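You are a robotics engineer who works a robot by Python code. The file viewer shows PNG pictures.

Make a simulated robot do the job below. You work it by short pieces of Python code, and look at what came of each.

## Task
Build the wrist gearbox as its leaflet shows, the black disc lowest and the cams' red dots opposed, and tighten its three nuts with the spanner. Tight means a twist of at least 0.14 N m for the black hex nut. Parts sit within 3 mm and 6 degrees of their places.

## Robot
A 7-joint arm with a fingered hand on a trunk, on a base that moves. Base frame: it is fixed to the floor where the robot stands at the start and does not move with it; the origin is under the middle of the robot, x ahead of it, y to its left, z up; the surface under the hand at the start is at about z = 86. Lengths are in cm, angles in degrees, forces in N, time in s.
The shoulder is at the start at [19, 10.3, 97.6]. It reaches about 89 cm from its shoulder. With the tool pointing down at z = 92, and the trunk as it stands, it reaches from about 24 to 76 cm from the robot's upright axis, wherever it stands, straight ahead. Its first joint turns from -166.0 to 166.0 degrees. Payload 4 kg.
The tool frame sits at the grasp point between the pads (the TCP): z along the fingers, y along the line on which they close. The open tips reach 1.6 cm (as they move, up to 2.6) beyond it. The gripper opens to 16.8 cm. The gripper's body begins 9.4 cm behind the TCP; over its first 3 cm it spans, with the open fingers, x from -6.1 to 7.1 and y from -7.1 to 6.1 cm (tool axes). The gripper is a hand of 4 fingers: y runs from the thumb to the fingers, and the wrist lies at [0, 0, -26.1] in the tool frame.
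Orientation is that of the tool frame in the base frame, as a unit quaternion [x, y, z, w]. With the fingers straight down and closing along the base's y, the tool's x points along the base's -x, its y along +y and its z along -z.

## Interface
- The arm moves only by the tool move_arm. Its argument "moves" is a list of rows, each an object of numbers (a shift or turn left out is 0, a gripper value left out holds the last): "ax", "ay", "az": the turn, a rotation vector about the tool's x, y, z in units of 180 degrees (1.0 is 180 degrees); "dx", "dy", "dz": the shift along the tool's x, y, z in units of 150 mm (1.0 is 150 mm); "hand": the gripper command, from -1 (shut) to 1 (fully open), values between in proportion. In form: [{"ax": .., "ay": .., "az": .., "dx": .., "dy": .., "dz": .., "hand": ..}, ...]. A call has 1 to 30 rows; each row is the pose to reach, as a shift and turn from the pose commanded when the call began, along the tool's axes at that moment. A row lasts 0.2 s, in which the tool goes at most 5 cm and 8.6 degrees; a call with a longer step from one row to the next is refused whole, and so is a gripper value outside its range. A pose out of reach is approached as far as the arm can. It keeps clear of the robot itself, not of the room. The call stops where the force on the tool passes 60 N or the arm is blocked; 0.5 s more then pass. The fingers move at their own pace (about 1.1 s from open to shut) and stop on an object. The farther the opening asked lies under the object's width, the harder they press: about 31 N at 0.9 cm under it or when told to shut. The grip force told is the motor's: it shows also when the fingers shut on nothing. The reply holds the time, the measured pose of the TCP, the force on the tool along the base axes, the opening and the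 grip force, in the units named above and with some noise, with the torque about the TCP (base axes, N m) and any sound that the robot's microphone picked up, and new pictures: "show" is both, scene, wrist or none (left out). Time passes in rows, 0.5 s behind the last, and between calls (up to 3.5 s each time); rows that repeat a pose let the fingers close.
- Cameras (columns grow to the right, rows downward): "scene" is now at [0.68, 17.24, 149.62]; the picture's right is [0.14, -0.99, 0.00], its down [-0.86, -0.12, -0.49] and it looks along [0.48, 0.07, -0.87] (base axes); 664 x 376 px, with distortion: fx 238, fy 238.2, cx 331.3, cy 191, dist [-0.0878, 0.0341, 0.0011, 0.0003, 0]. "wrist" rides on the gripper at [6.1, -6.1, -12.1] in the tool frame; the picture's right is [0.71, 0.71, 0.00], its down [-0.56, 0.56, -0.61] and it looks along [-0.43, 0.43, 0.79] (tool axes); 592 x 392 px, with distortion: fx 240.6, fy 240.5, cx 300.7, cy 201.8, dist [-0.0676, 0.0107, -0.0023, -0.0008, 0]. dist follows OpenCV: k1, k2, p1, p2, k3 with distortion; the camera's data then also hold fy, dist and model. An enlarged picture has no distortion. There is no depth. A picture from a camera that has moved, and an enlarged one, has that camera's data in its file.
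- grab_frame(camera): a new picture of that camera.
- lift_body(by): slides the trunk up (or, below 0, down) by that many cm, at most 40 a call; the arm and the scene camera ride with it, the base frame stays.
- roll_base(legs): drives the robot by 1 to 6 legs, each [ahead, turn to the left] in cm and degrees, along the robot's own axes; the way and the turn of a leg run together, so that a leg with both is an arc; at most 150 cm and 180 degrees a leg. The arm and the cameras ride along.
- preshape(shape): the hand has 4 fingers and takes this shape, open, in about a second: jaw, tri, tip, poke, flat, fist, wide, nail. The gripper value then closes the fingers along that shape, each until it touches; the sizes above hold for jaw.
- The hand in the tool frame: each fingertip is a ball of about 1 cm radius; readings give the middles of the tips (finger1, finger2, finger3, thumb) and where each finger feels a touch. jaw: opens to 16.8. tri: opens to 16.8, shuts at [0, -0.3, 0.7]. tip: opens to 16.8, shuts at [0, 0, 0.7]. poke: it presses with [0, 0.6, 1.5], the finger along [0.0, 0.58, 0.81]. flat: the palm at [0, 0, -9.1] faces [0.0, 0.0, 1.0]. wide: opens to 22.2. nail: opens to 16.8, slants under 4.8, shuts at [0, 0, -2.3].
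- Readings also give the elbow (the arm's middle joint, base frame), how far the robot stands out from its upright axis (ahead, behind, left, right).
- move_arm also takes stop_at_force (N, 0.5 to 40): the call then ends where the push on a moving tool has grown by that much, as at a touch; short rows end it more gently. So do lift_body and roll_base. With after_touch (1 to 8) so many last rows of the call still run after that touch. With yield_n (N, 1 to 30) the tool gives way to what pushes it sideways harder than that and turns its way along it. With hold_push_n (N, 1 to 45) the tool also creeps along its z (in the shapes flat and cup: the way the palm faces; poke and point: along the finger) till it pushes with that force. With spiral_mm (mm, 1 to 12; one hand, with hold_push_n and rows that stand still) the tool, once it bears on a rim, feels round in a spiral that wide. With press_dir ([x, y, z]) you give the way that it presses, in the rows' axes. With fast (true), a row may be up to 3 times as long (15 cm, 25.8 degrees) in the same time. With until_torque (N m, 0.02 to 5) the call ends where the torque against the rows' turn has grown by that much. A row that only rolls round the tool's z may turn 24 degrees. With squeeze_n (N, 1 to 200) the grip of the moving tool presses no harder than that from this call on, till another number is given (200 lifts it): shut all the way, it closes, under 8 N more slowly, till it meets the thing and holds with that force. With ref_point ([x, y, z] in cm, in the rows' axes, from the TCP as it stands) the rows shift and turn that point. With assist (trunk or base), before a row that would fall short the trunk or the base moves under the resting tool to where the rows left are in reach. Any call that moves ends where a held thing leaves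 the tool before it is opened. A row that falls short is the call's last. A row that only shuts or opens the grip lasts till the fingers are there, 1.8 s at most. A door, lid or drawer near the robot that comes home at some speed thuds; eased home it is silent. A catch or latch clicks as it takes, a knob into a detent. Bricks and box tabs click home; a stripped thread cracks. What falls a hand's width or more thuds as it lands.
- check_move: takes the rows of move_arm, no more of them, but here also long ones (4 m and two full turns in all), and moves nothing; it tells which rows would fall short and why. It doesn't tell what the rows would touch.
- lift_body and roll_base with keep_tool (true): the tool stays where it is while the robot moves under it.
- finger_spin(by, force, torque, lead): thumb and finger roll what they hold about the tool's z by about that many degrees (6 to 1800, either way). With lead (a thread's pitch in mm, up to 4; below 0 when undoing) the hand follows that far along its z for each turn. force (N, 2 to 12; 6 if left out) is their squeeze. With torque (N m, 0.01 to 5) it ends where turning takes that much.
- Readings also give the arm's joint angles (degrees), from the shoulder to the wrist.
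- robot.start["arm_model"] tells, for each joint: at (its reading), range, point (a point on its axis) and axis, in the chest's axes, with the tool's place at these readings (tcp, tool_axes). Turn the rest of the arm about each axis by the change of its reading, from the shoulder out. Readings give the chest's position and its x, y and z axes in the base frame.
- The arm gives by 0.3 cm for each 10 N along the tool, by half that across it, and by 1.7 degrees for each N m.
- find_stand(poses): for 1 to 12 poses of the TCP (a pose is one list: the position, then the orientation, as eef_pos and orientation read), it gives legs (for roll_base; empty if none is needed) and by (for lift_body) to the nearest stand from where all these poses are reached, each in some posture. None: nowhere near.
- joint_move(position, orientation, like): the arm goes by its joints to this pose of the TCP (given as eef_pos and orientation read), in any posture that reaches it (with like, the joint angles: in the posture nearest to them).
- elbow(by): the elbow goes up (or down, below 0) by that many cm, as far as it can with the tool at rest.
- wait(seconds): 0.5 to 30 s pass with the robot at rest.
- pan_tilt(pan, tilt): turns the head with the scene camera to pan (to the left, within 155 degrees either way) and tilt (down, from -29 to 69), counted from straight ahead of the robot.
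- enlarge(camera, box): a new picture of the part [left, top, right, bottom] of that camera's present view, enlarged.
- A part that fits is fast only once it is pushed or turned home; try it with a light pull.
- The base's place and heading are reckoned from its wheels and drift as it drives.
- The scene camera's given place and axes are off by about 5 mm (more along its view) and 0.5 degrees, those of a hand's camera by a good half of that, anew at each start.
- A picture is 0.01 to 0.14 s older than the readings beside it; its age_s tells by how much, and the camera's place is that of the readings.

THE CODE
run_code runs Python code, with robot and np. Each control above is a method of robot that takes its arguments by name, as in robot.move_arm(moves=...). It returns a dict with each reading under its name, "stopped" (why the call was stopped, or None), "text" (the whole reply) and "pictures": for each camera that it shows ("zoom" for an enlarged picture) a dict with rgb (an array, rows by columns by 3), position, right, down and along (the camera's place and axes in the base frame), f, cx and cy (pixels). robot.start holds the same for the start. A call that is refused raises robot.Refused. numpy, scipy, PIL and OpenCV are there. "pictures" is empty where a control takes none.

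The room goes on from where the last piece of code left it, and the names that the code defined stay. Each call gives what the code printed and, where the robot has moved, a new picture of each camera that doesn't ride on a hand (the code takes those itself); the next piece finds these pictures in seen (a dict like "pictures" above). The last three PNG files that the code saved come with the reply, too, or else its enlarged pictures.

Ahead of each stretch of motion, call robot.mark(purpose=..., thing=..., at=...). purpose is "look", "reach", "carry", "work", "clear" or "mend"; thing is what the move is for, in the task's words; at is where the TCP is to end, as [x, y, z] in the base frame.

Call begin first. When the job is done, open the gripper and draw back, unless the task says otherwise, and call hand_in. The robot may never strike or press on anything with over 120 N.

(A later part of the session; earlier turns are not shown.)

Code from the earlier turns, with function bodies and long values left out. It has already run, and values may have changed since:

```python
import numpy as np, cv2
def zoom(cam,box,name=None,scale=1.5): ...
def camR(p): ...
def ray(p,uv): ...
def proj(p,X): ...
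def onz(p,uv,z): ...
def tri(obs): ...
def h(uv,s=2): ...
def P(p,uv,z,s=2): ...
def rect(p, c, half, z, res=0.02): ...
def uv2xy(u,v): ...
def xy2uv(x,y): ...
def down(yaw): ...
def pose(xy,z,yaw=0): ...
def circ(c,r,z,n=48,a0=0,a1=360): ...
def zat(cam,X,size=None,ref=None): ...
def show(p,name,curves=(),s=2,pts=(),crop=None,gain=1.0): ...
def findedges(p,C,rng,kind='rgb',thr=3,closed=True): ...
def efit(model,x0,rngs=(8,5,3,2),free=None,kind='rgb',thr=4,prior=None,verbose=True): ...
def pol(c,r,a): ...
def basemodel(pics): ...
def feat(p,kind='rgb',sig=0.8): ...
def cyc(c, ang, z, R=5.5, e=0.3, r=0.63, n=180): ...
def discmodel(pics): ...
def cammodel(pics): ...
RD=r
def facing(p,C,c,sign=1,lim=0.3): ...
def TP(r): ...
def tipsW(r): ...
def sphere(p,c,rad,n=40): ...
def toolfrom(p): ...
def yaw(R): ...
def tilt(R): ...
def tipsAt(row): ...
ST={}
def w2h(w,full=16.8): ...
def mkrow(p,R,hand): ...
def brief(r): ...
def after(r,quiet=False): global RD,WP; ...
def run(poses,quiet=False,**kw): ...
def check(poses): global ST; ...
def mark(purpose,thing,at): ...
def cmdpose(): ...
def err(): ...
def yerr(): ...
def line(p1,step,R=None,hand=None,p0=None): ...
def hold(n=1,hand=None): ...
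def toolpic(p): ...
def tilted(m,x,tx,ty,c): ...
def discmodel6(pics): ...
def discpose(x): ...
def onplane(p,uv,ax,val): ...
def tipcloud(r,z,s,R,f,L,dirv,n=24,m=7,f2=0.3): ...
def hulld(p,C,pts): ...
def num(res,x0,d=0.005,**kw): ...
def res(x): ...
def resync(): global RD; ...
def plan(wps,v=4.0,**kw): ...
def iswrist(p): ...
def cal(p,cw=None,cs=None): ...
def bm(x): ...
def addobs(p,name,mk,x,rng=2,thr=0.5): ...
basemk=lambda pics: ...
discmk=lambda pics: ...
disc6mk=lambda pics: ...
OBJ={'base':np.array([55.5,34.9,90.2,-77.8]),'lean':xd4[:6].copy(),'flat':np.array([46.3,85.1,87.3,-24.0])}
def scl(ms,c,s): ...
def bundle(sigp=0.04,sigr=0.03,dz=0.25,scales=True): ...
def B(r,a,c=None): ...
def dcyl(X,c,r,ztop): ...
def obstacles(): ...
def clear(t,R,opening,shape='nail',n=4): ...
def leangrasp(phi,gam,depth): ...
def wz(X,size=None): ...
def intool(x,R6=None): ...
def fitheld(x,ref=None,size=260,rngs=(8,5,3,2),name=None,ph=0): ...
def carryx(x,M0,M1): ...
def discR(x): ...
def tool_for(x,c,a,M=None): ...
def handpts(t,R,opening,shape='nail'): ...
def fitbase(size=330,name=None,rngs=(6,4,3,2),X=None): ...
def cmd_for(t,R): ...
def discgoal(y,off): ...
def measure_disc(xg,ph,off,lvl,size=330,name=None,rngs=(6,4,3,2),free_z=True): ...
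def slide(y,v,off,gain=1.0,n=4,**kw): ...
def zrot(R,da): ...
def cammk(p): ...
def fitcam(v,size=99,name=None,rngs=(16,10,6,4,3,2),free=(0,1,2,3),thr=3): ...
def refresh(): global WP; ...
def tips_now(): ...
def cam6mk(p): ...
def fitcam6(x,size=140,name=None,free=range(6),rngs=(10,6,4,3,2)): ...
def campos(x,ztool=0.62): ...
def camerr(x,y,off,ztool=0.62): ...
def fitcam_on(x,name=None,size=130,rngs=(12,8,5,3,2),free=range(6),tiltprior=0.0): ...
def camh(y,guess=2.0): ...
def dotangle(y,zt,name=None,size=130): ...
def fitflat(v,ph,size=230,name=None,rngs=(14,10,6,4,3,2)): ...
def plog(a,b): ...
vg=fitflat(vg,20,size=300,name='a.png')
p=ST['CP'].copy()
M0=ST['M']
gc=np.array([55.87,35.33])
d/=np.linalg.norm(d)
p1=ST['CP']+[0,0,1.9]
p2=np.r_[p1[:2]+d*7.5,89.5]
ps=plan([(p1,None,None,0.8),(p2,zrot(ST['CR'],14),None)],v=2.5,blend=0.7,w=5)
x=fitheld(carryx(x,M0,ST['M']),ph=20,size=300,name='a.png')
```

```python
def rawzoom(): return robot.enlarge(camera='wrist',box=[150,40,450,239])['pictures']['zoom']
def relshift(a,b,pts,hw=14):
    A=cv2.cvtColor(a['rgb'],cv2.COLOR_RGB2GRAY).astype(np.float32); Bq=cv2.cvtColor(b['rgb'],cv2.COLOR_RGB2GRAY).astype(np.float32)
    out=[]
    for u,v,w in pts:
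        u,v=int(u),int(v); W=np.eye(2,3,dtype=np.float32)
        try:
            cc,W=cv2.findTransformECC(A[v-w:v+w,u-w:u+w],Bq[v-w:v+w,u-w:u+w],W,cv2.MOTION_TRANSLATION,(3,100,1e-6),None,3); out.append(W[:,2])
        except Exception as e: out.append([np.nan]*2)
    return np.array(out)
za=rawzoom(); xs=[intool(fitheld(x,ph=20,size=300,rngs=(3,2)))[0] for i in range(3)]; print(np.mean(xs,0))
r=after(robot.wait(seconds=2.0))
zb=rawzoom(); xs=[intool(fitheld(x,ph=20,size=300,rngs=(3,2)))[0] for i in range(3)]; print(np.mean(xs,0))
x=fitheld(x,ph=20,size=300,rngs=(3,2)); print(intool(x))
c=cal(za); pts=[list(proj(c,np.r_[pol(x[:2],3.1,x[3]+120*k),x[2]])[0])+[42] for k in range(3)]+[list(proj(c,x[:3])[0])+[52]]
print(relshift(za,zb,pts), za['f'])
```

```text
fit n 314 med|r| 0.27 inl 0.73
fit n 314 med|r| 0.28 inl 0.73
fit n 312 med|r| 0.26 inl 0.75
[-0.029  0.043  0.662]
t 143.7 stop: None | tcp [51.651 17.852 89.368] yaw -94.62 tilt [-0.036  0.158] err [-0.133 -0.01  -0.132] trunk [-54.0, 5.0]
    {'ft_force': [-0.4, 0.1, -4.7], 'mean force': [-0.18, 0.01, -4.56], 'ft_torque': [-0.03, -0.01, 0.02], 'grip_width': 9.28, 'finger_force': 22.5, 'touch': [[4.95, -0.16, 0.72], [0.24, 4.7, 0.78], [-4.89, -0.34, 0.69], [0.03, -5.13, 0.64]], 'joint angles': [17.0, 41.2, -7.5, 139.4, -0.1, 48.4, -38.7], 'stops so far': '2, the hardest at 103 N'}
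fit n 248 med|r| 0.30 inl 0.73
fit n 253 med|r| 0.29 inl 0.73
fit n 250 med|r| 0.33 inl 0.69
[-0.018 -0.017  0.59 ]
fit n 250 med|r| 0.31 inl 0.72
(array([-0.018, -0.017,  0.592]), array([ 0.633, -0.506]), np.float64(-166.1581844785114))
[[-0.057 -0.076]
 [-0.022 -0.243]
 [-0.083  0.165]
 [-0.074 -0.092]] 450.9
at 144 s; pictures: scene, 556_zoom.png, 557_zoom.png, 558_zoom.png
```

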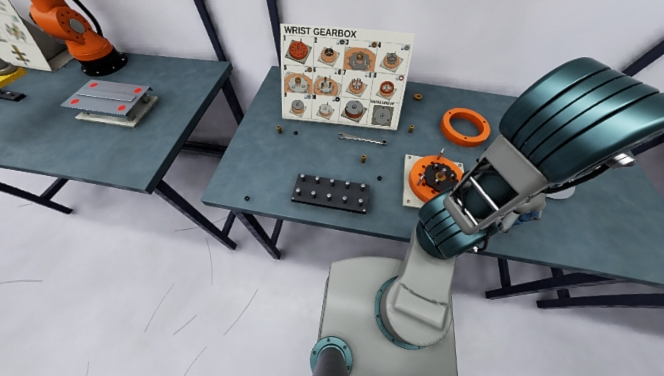

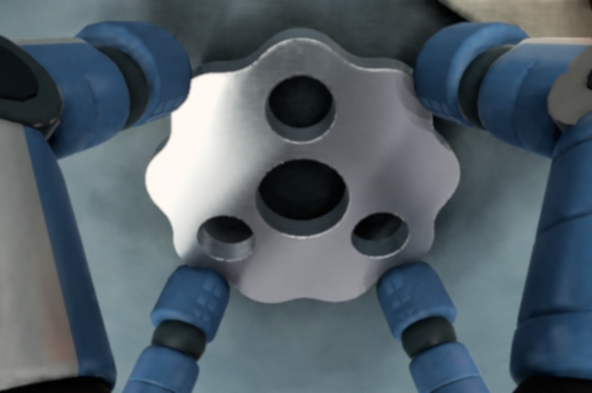

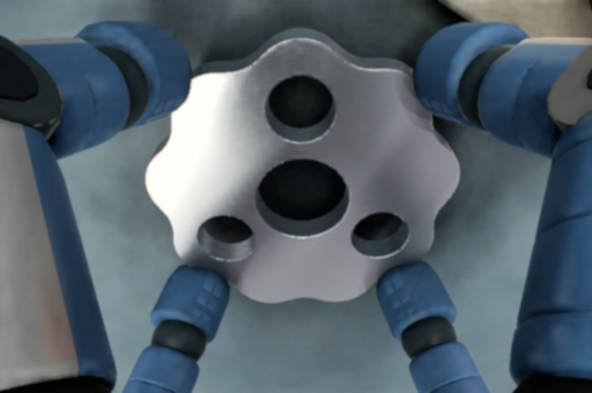

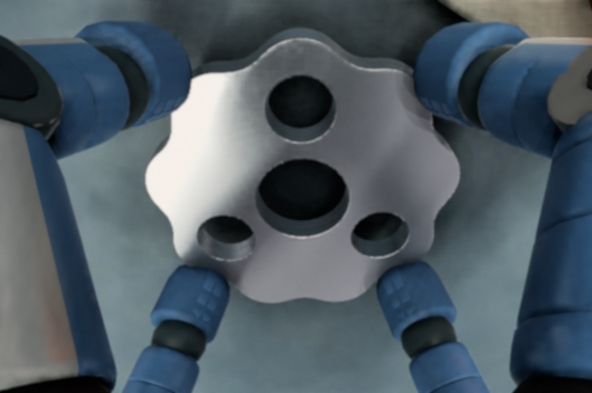

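```python
x=fitheld(x,ph=20,size=300); print(intool(x)); HG=intool(x)
def held_from_tool(H,ph=20):
    t,R=ST['M']; c=t+R.apply(H[0]); a=R.apply([np.cos(np.radians(H[2])),np.sin(np.radians(H[2])),0]); n=R.apply([np.radians(H[1][0]),np.radians(H[1][1]),1]); n=-n/np.linalg.norm(n)
    ax=np.cross([0,0,1],n); return np.r_[c,np.degrees(np.arctan2(a[1],a[0])),np.degrees(ax[:2]),ph]
print(x,held_from_tool(HG))
y=np.array([55.87,35.33,90.0,-77.9])
t1,R1=tool_for(x,np.r_[discgoal(y,-0.25),96.75],y[3]); print(t1,yaw(R1),tilt(R1))
R1=down(yaw(R1)); t1=t1+[0.1,0.1,0.1]
ps=plan([(np.r_[ST['CP'][:2]+[0.2,0.8],97.7],zrot(ST['CR'],10),None),(t1,R1,None)],v=3.0,w=6,blend=2.2,acc=1.0)
print(len(ps))
for p,R,hd in ps:
    dd=min(dcyl(np.vstack([circ(p[:2],rr,p[2]-1.7) for rr in(1,2,3,4,5.1)]),*o).min() for k,o in obstacles().items())
    print(p,clear(p,R,9.3,'jaw',2),'disc %.2f'%dd)
check(ps)
```

```text
fit n 312 med|r| 0.30 inl 0.75
(array([-0.032,  0.046,  0.67 ]), array([ 0.129, -0.488]), np.float64(-165.9676209807127))
[  51.694   17.817   88.698 -108.651    0.326    0.512   20.   ] [  51.694   17.817   88.698 -108.652    0.326    0.512   20.   ]
[55.756 35.582 97.42 ] -63.86710199590887 [0.495 0.099]
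11
[51.805 17.943 90.334] [('stud2', 1.49), ('plate3', 1.79)] disc 1.83
[51.849 18.121 92.161] [('stud2', 1.85), ('base', 2.65)] disc 3.40
[51.917 18.391 94.92 ] [('stud2', 2.52), ('base', 4.34)] disc 4.76
[52.119 19.258 97.24 ] [('stud2', 2.56), ('base', 6.04)] disc 3.90
[52.694 21.781 97.667] [('stud2', 1.4), ('base', 5.99)] disc 1.55
[53.359 24.706 97.636] [('stud2', 1.83), ('shaft', 4.86)] disc 0.83
[54.025 27.63  97.605] [('shaft', 3.08), ('stud2', 3.93)] disc 0.79
[54.69  30.555 97.574] [('shaft', 2.57), ('post2', 3.29)] disc 0.76
[55.297 33.226 97.546] [('stud0', 1.52), ('stud1', 1.83)] disc 0.74
[55.688 34.941 97.528] [('stud0', 1.17), ('stud1', 1.42)] disc 1.37
[55.856 35.682 97.52 ] [('stud0', 1.39), ('stud1', 1.49)] disc 1.36
11 rows: every row is in reach
at 144 s; pictures: scene, 560_zoom.png
```

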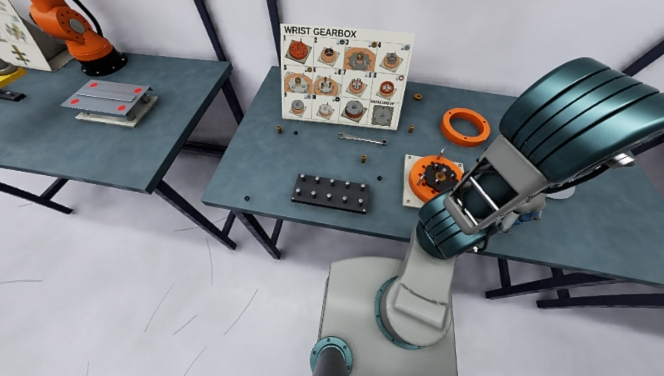

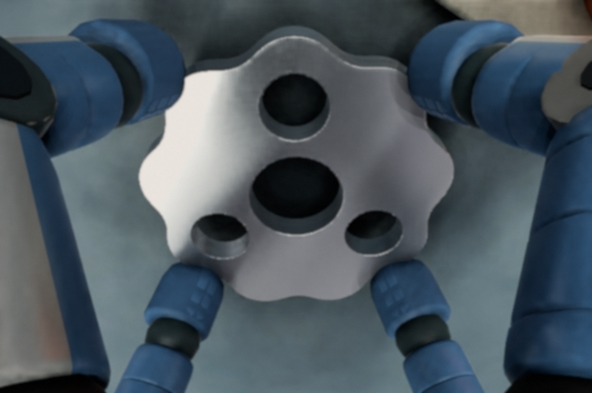

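```python
r=run(ps)
x=fitheld(held_from_tool(HG),ph=20,size=300); print(x,intool(x))
y=fitbase(size=330,name='a.png',rngs=(10,6,4,3,2)); print(y, 'disc-goal',x[:2]-discgoal(y,-0.25),x[3]-y[3])
```

```text
t 146.4 stop: None | tcp [55.637 35.671 97.476] yaw -63.95 tilt [0.18  0.205] err [-0.219 -0.011 -0.044] trunk [-54.0, 5.0]
    {'ft_force': [0.3, -0.2, -3.9], 'ft_torque': [-0.02, -0.01, 0.01], 'grip_width': 9.28, 'finger_force': 22.3, 'touch': [[5.01, -0.18, 0.75], [0.31, 4.68, 0.8], [-4.86, -0.3, 0.78], [0.01, -5.1, 0.7]], 'joint angles': [-3.6, 29.5, -18.9, 131.9, -0.6, 67.0, -36.7], "joints allow a turn about the tool's z of": [220.0, -160.0], 'stops so far': '2, the hardest at 103 N'}
fit n 312 med|r| 0.31 inl 0.79
[ 55.701  35.649  96.775 -78.031   0.009   0.359  20.   ] (array([-0.05 ,  0.045,  0.701]), array([ 0.06 , -0.571]), np.float64(-165.92129833218965))
fit n 172 med|r| 0.21 inl 0.77
[ 55.89   35.314  89.963 -77.932] disc-goal [-0.136  0.09 ] -0.09914878217273326
at 146 s; pictures: scene, a.png
```

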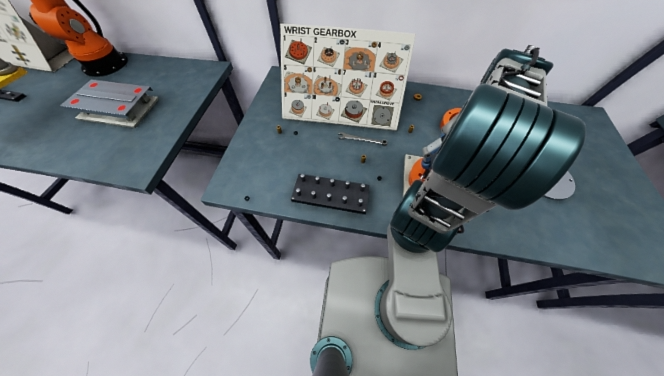

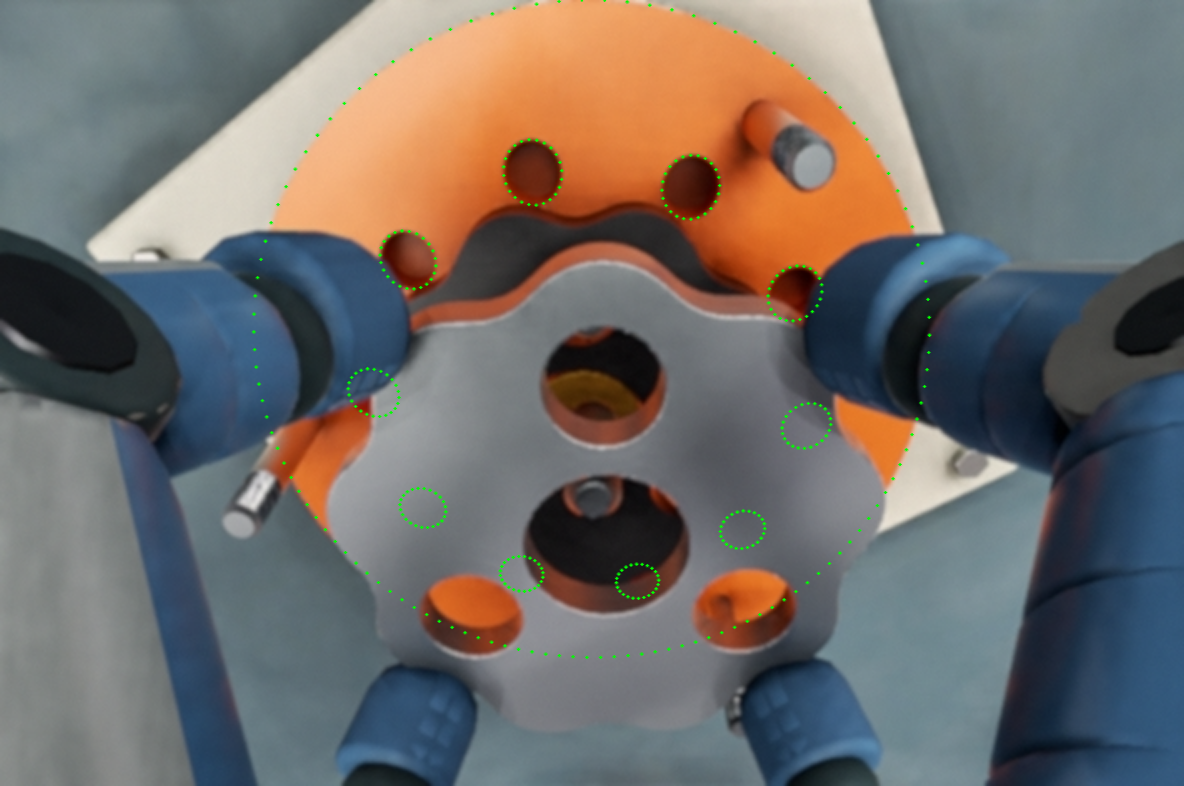

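```python
OBJ['base']=y.copy(); HG=intool(x)
p=ST['CP']+[-0.02,-0.08,0]; p[2]=93.1
ps=plan([(p,zrot(ST['CR'],0.05),None)],v=1.2,acc=0.5,vend=0.3); print(len(ps),clear(p,ST['CR'],9.3,'jaw'))
r=run(ps+hold(0))
x=fitheld(held_from_tool(HG),ph=20,size=300); print(x,intool(x))
y,v=measure_disc(x,20,-0.25,2,name='a.png')
```

```text
6 [('stud0', 0.44), ('stud1', 0.46), ('post0', 1.33), ('base', 1.42)]
t 148.1 stop: None | tcp [55.682 35.482 93.09 ] yaw -63.92 tilt [0.148 0.237] err [-0.155 -0.12  -0.01 ] trunk [-54.0, 5.0]
    {'ft_force': [-0.2, 0.1, -5.0], 'ft_torque': [0.0, -0.02, 0.0], 'grip_width': 9.27, 'finger_force': 21.4, 'touch': [[5.0, -0.2, 0.81], [0.33, 4.7, 0.73], [-4.91, -0.31, 0.83], [0.0, -5.09, 0.67]], 'joint angles': [-3.1, 29.3, -14.9, 137.9, -0.6, 57.0, -36.9], "joints allow a turn about the tool's z of": [220.0, -160.0], 'stops so far': '2, the hardest at 103 N'}
fit n 314 med|r| 0.22 inl 0.83
[ 55.75   35.459  92.379 -78.023   0.123   0.431  20.   ] (array([-0.053,  0.048,  0.711]), array([ 0.152, -0.571]), np.float64(-165.89780253412977))
base [ 55.859  35.268  90.003 -77.872] disc [ 55.765  35.451  92.353 -77.999] | off goal [-0.041 -0.061] |e| 0.074 ang -0.13 h 2.350
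at 148 s; pictures: scene, a.png
```

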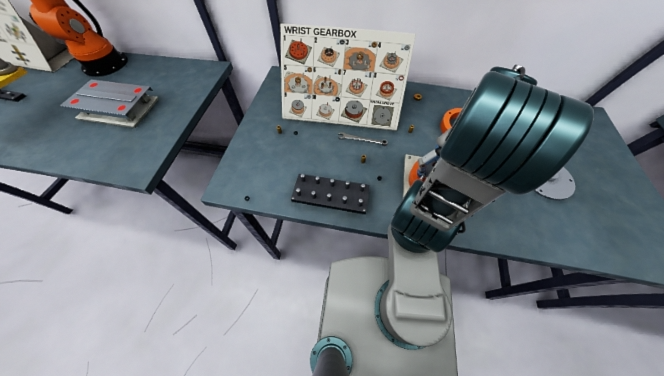

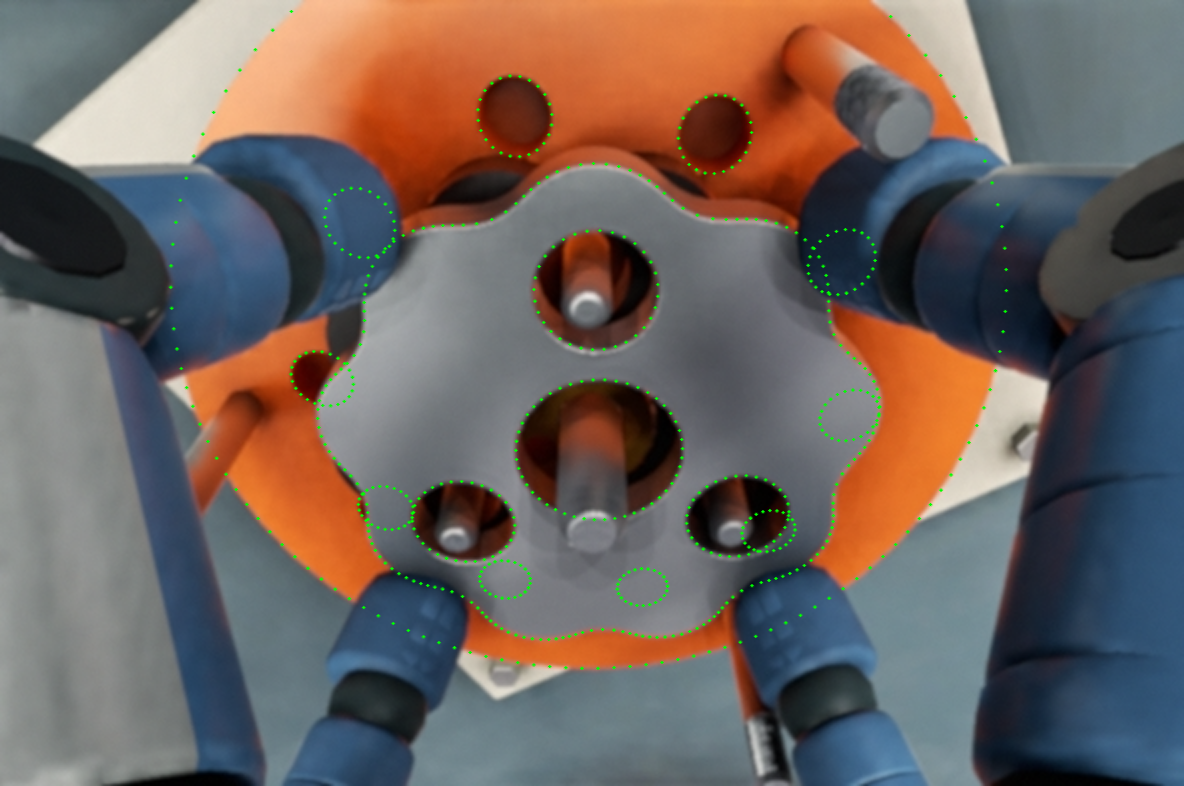

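```python
def postmk(p,rt=0.31):
    def m(w):
        out=[]
        for k in range(3): out.append((p,circ(pol(w[:2],3.1,w[3]+120*k),w[4],w[2],24),True))
        return out
    return m
def fitposts(y,size=150,name=None,r0=0.3,extra=()):
    p=wz(np.r_[pol(y[:2],0.5,yaw(ST['M'][1])-135),y[2]+2.5],size=size)
    w=efit(postmk(p),[y[0],y[1],y[2]+2.58,y[3],r0],rngs=(4,3,2),thr=2)
    if name: show(p,name,[m[1] for m in postmk(p)(w)]+list(extra))
    fitposts.p=p
    return w
w=fitposts(y,size=190,name='a.png'); print(w,y)
p=fitposts.p; show(p,'b.png')
```

```text
fit n 71 med|r| 0.36 inl 0.72
[ 55.874  35.282  92.678 -77.851   0.279] [ 55.859  35.268  90.003 -77.872]
at 148 s; pictures: a.png, b.png
```

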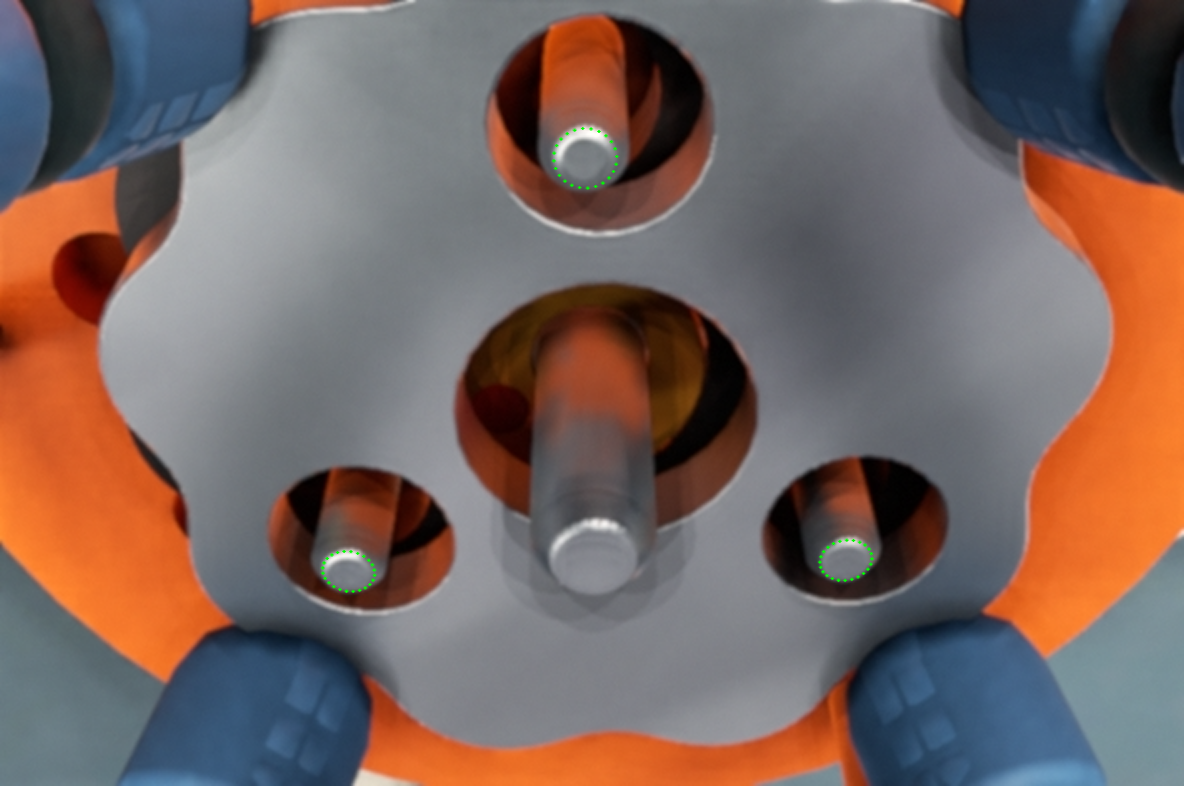

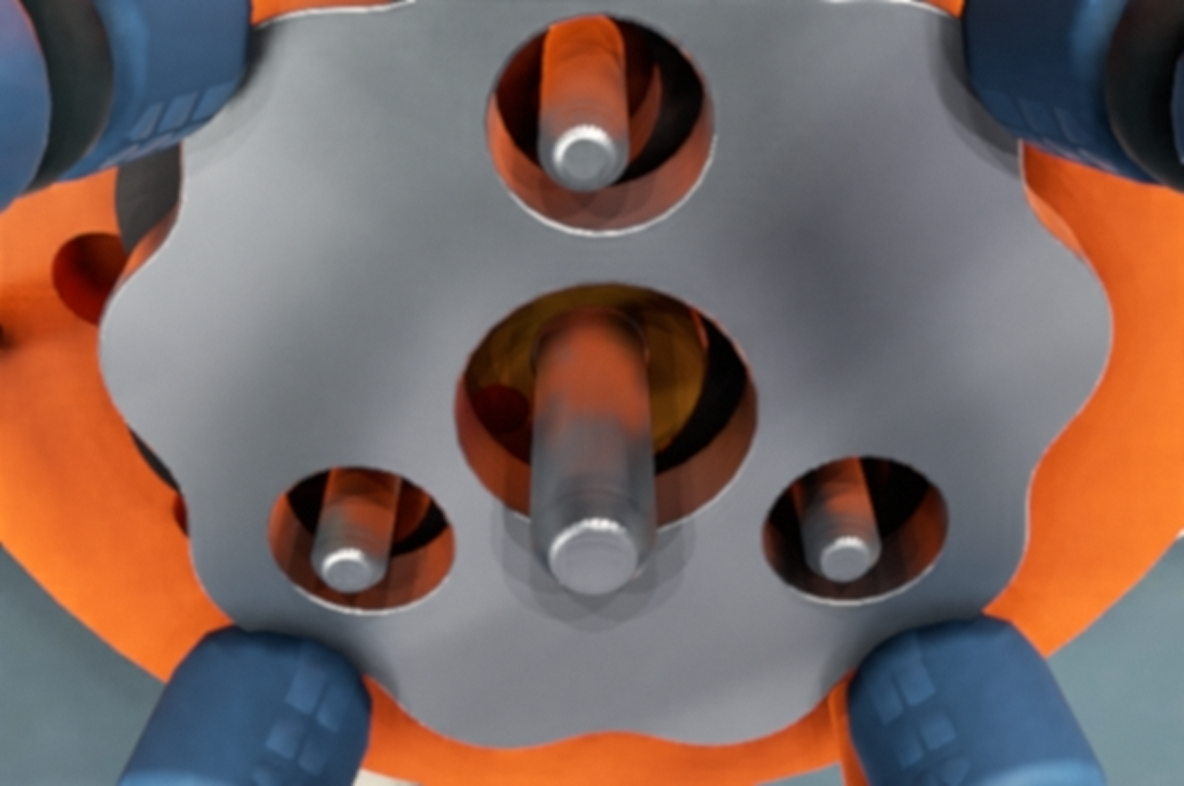

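```python
p=ST['CP']+[0.04,0.06,-0.40]; R1=zrot(ST['CR'],0.1)
r=run(line(p,0.14,R=R1))
y,v=measure_disc(np.r_[v[:2],v[2]-0.33,v[3]],20,-0.25,2,name='a.png')
w=fitposts(y,size=190); print(w, v[:2]-pol(w[:2],-0.25,w[3]))
```

```text
t 149.2 stop: None | tcp [55.869 35.657 92.696] yaw -63.97 tilt [0.194 0.243] err [-0.007 -0.006 -0.004] trunk [-54.0, 5.0]
    {'ft_force': [-1.1, -0.4, -4.6], 'ft_torque': [-0.01, -0.02, -0.01], 'grip_width': 9.27, 'finger_force': 22.3, 'touch': [[5.04, -0.27, 0.82], [0.31, 4.69, 0.82], [-4.93, -0.32, 0.83], [0.0, -5.07, 0.69]], 'joint angles': [-3.2, 29.2, -14.4, 138.3, -0.5, 56.1, -36.8], "joints allow a turn about the tool's z of": [220.0, -160.0], 'stops so far': '2, the hardest at 103 N'}
base [ 55.997  35.429  89.978 -77.908] disc [ 55.941  35.628  91.973 -78.083] | off goal [-0.004 -0.046] |e| 0.046 ang -0.17 h 1.995
fit n 65 med|r| 0.51 inl 0.63
[ 56.032  35.466  92.66  -77.896   0.303] [-0.038 -0.082]
at 149 s; pictures: scene, a.png
```

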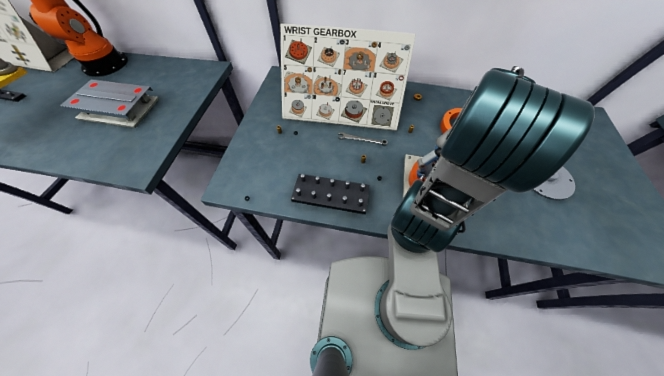

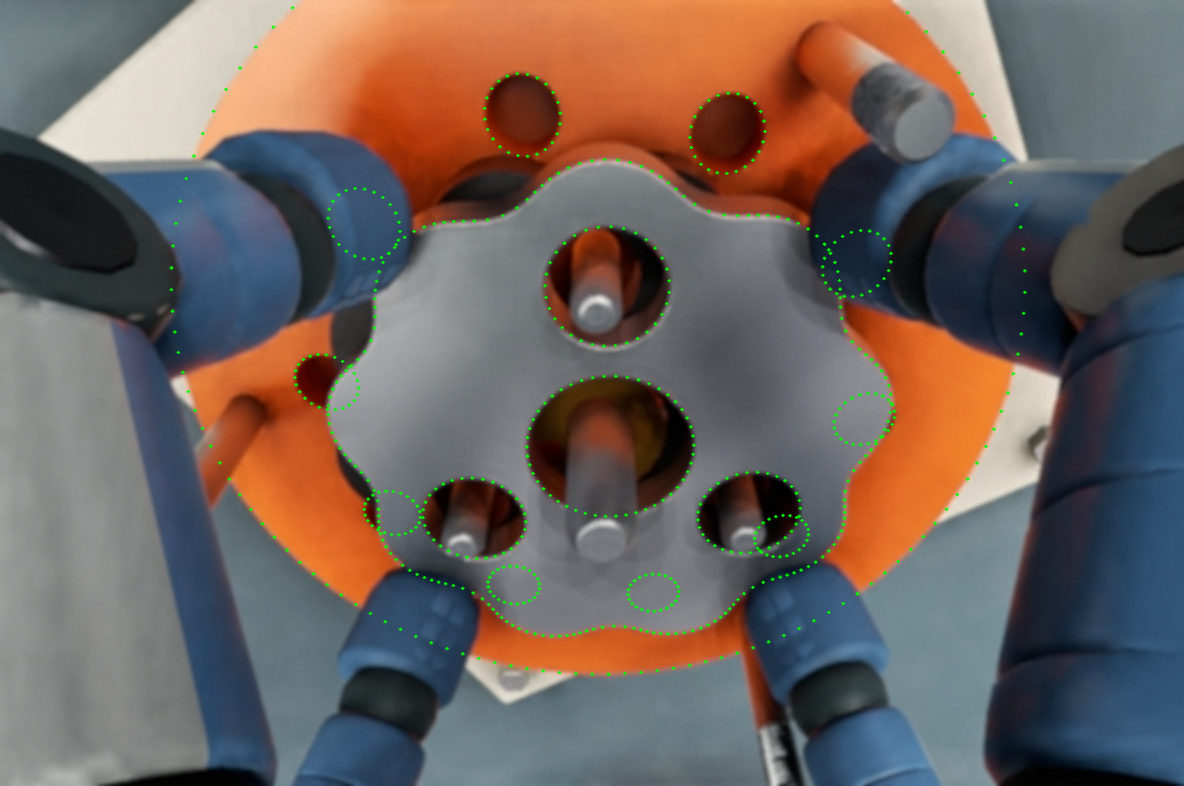

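```python
p=ST['CP']+[0.015,0.055,-0.2]; R1=zrot(ST['CR'],0.15)
r=run(line(p,0.11,R=R1))
y,v=measure_disc(np.r_[v[:2],v[2]-0.05,v[3]],20,-0.25,2,name='a.png')
w=fitposts(y,size=190,name='b.png'); print(w, v[:2]-pol(w[:2],-0.25,w[3]))
```

```text
t 150.1 stop: None | tcp [56.281 35.661 93.061] yaw -63.56 tilt [ 0.301 -0.157] err [ 0.39  -0.057  0.561] trunk [-54.0, 5.0]
    {'ft_force': [9.2, 0.9, 8.3], 'ft_torque': [0.06, -0.08, -0.17], 'grip_width': 5.85, 'finger_force': 20.4, 'touch': [None, [0.37, 2.53, 0.87], None, [0.39, -2.75, 1.16]], 'joint angles': [-3.5, 28.7, -14.2, 137.2, 0.2, 56.6, -36.9], "joints allow a turn about the tool's z of": [220.0, -160.0], 'stops so far': '2, the hardest at 103 N'}
base [ 55.925  35.382  89.959 -77.805] disc [ 55.872  35.608  91.95  -77.901] | off goal [-0.    -0.018] |e| 0.018 ang -0.10 h 1.991
fit n 62 med|r| 0.57 inl 0.53
[ 55.911  35.39   92.601 -77.899   0.242] [ 0.013 -0.027]
at 150 s; pictures: scene, a.png, b.png
```

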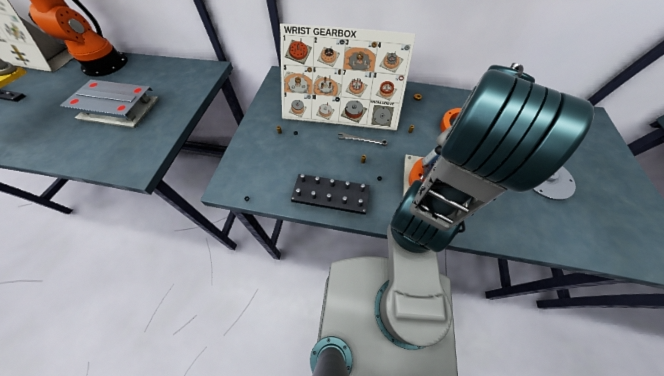

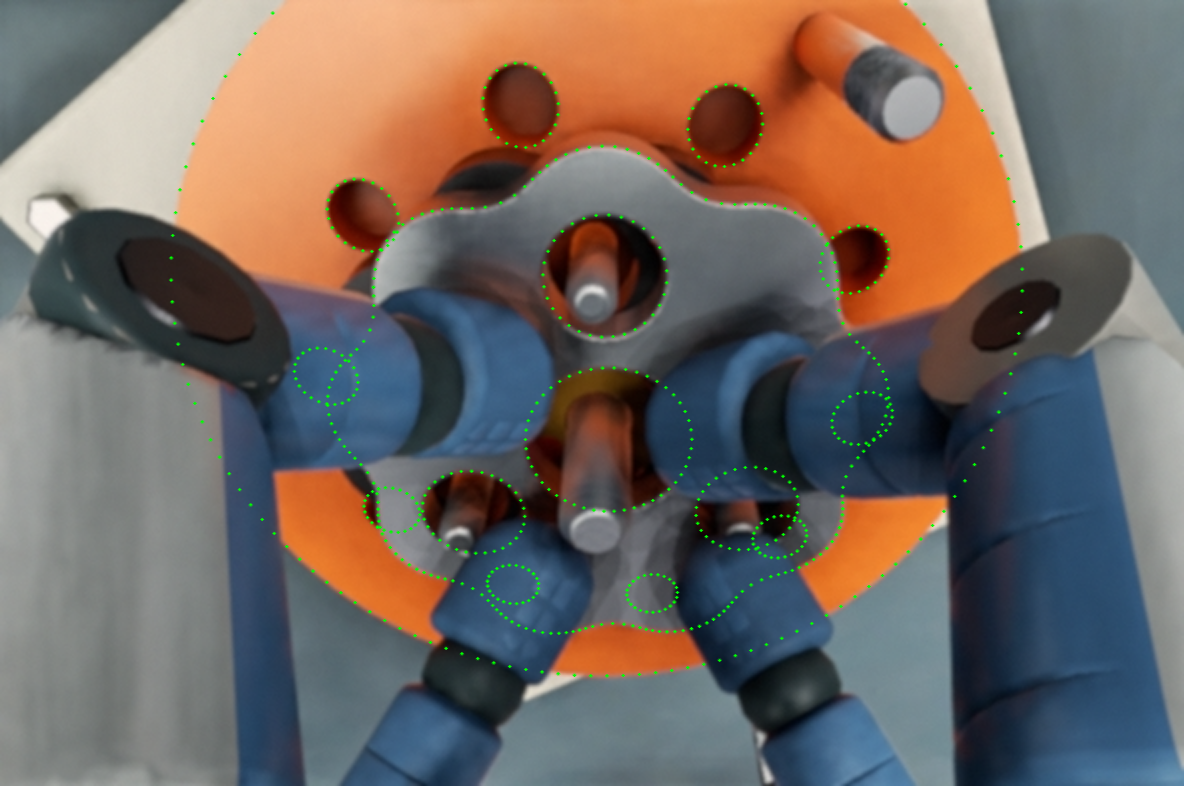

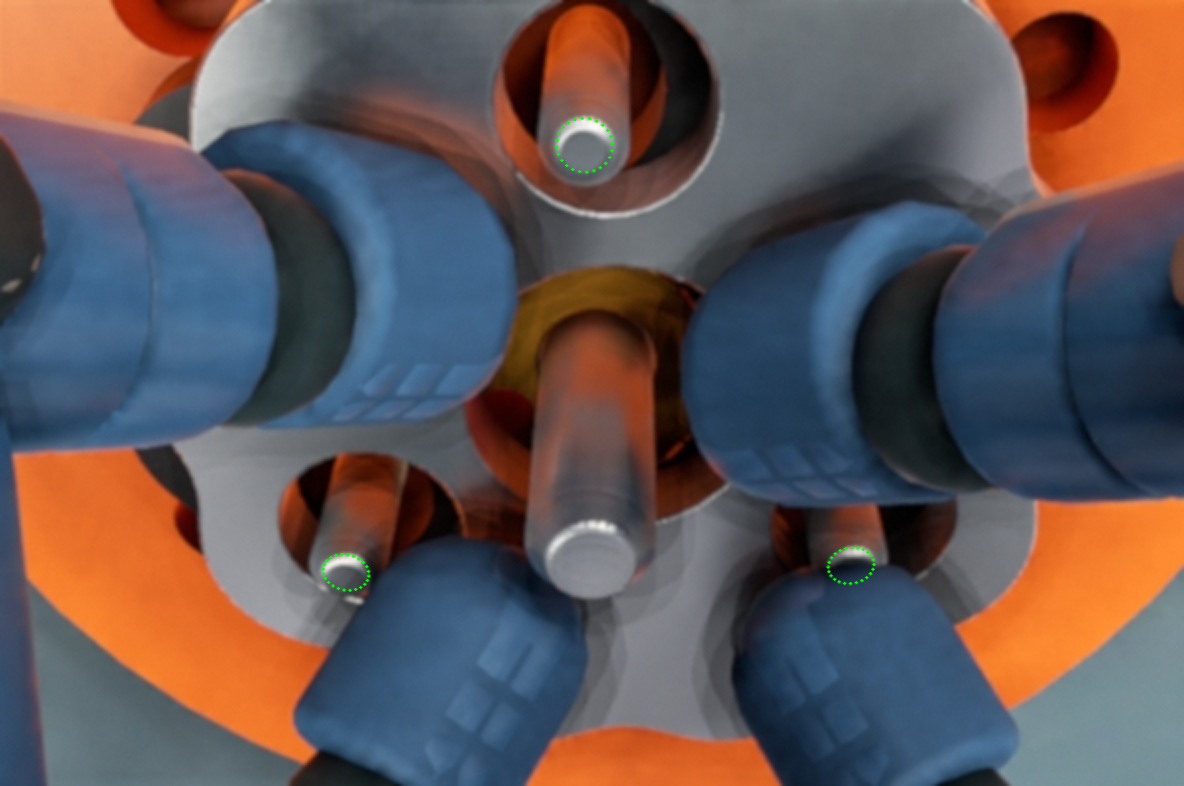

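```python
print(RD['fingertips'],RD['touch'])
refresh(); print(ST['M'][0],ST['CP'])
y,v=measure_disc(v,20,-0.25,2,name=None)
show(wz(np.r_[B(0,0),92],size=300),'a.png')
print(robot.check_move(moves=[{'dz':-0.1,'hand':w2h(6.0)}])['text'])
```

```text
[[1.81, 0.0, -0.26], [0.04, 2.77, -0.01], [-2.03, 0.0, -0.21], [-0.02, -2.8, -0.01]] [None, [0.37, 2.53, 0.87], None, [0.39, -2.75, 1.16]]
[56.281 35.661 93.061] [55.891 35.717 92.5  ]
base [ 55.925  35.382  89.959 -77.8  ] disc [ 55.873  35.609  91.95  -77.895] | off goal [ 0.    -0.018] |e| 0.018 ang -0.10 h 1.991
every row is in reach
fingertips at the last pose, as now bent (base frame): [[55.0, 37.2, 94.4], [58.3, 36.8, 94.1], [56.7, 33.8, 94.3], [53.3, 34.3, 94.1]]
at 150 s; pictures: scene, a.png
```

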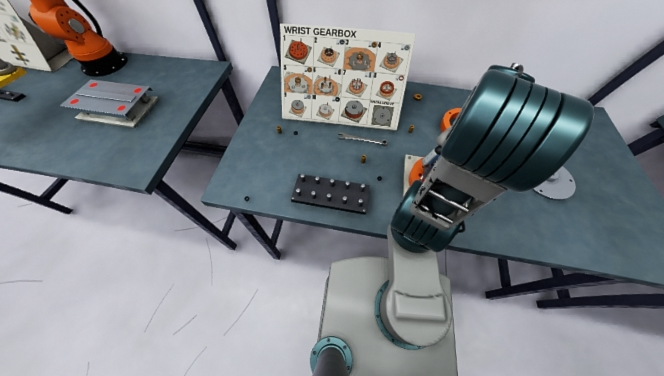

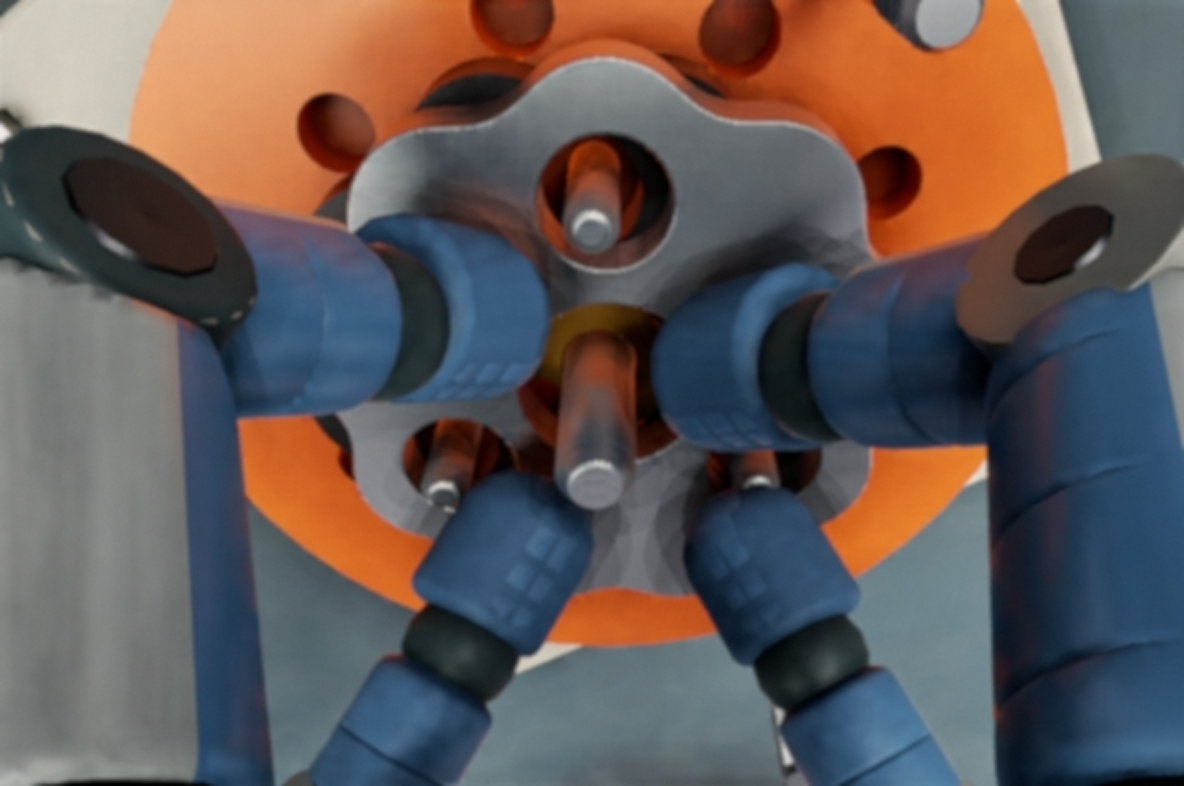

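```python
p0=ST['CP']+[0.1,0,0]
mark('clear','grey disc',[56,35.7,99])
ps=[(p0+[0,0,0.9],ST['CR'],None),(p0+[0,0,2.0],ST['CR'],None),(p0+[0,0,3.3],ST['CR'],w2h(7)),(p0+[0,0,4.8],ST['CR'],w2h(9)),(p0+[0,0,6.0],ST['CR'],w2h(12)),(p0+[0,0,6.5],ST['CR'],w2h(12))]
r=run(ps,squeeze_n=200)
y,v=measure_disc(v,20,-0.25,2,name='a.png',size=260,rngs=(10,6,4,3,2))
```

```text
t 151.8 stop: None | tcp [55.929 35.676 99.033] yaw -63.56 tilt [ 0.007 -0.038] err [-0.062 -0.041  0.033] trunk [-54.0, 5.0]
    {'ft_force': [-0.2, -0.9, 0.0], 'ft_torque': [0.0, 0.02, -0.03], 'grip_width': 11.85, 'finger_force': 0.1, 'joint angles': [-3.1, 28.5, -19.3, 129.1, 0.2, 70.3, -37.1], "joints allow a turn about the tool's z of": [220.0, -160.0], 'stops so far': '2, the hardest at 103 N'}
base [ 56.019  35.444  90.033 -77.916] disc [ 55.966  35.678  92.027 -77.84 ] | off goal [-0.001 -0.01 ] |e| 0.010 ang 0.08 h 1.993
at 152 s; pictures: scene, a.png
```

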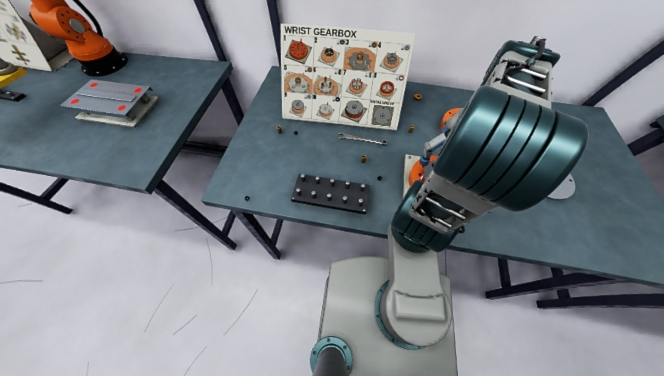

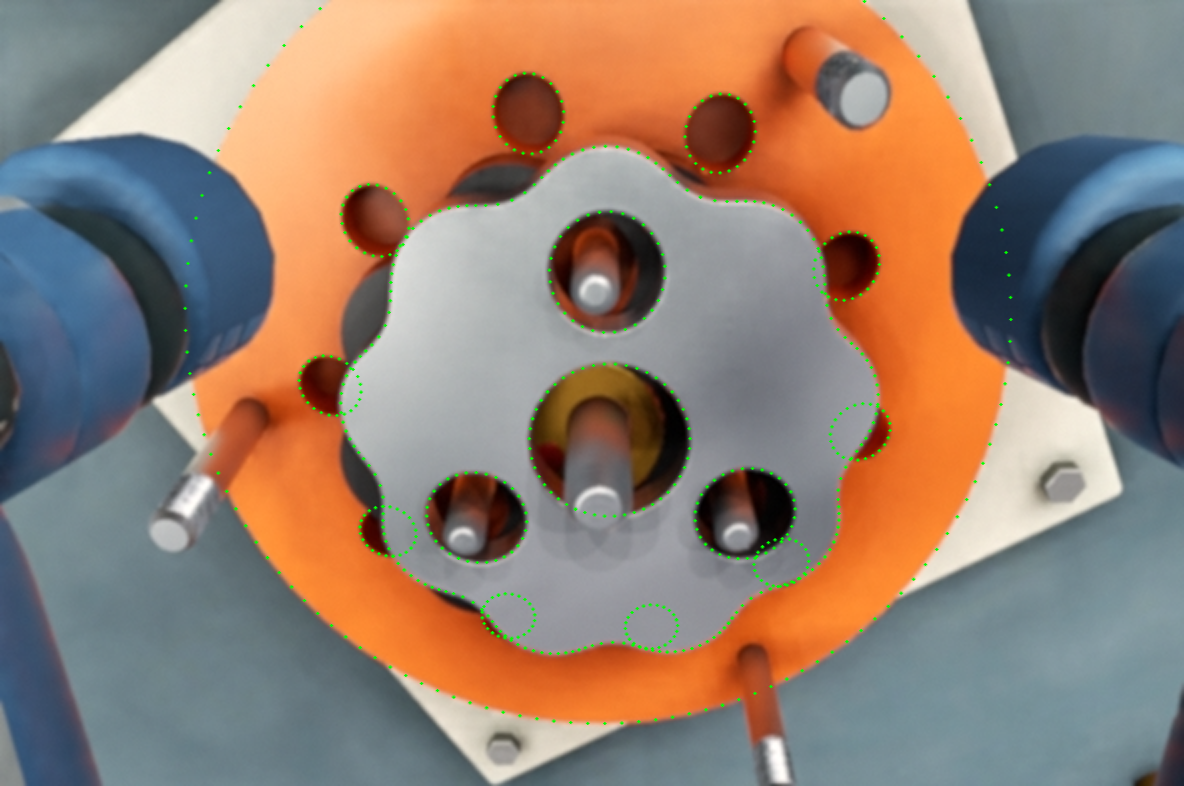

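```python
OBJ['base']=np.array([55.92,35.37,90.0,-77.88]); vG=v.copy()
zl=cal(zoom('scene',[260,10,520,157])); show(zl,'a.png')
zc=cal(zoom('scene',[365,70,476,133])); show(zc,'b.png')
print(zl['position'], RD['robot x, y, heading'],RD['chest position'])
```

```text
[  8.575  49.885 149.128] [11.87, 33.08, 14.8] [11.7, 33.11, 105.52]
at 152 s; pictures: a.png, b.png
```

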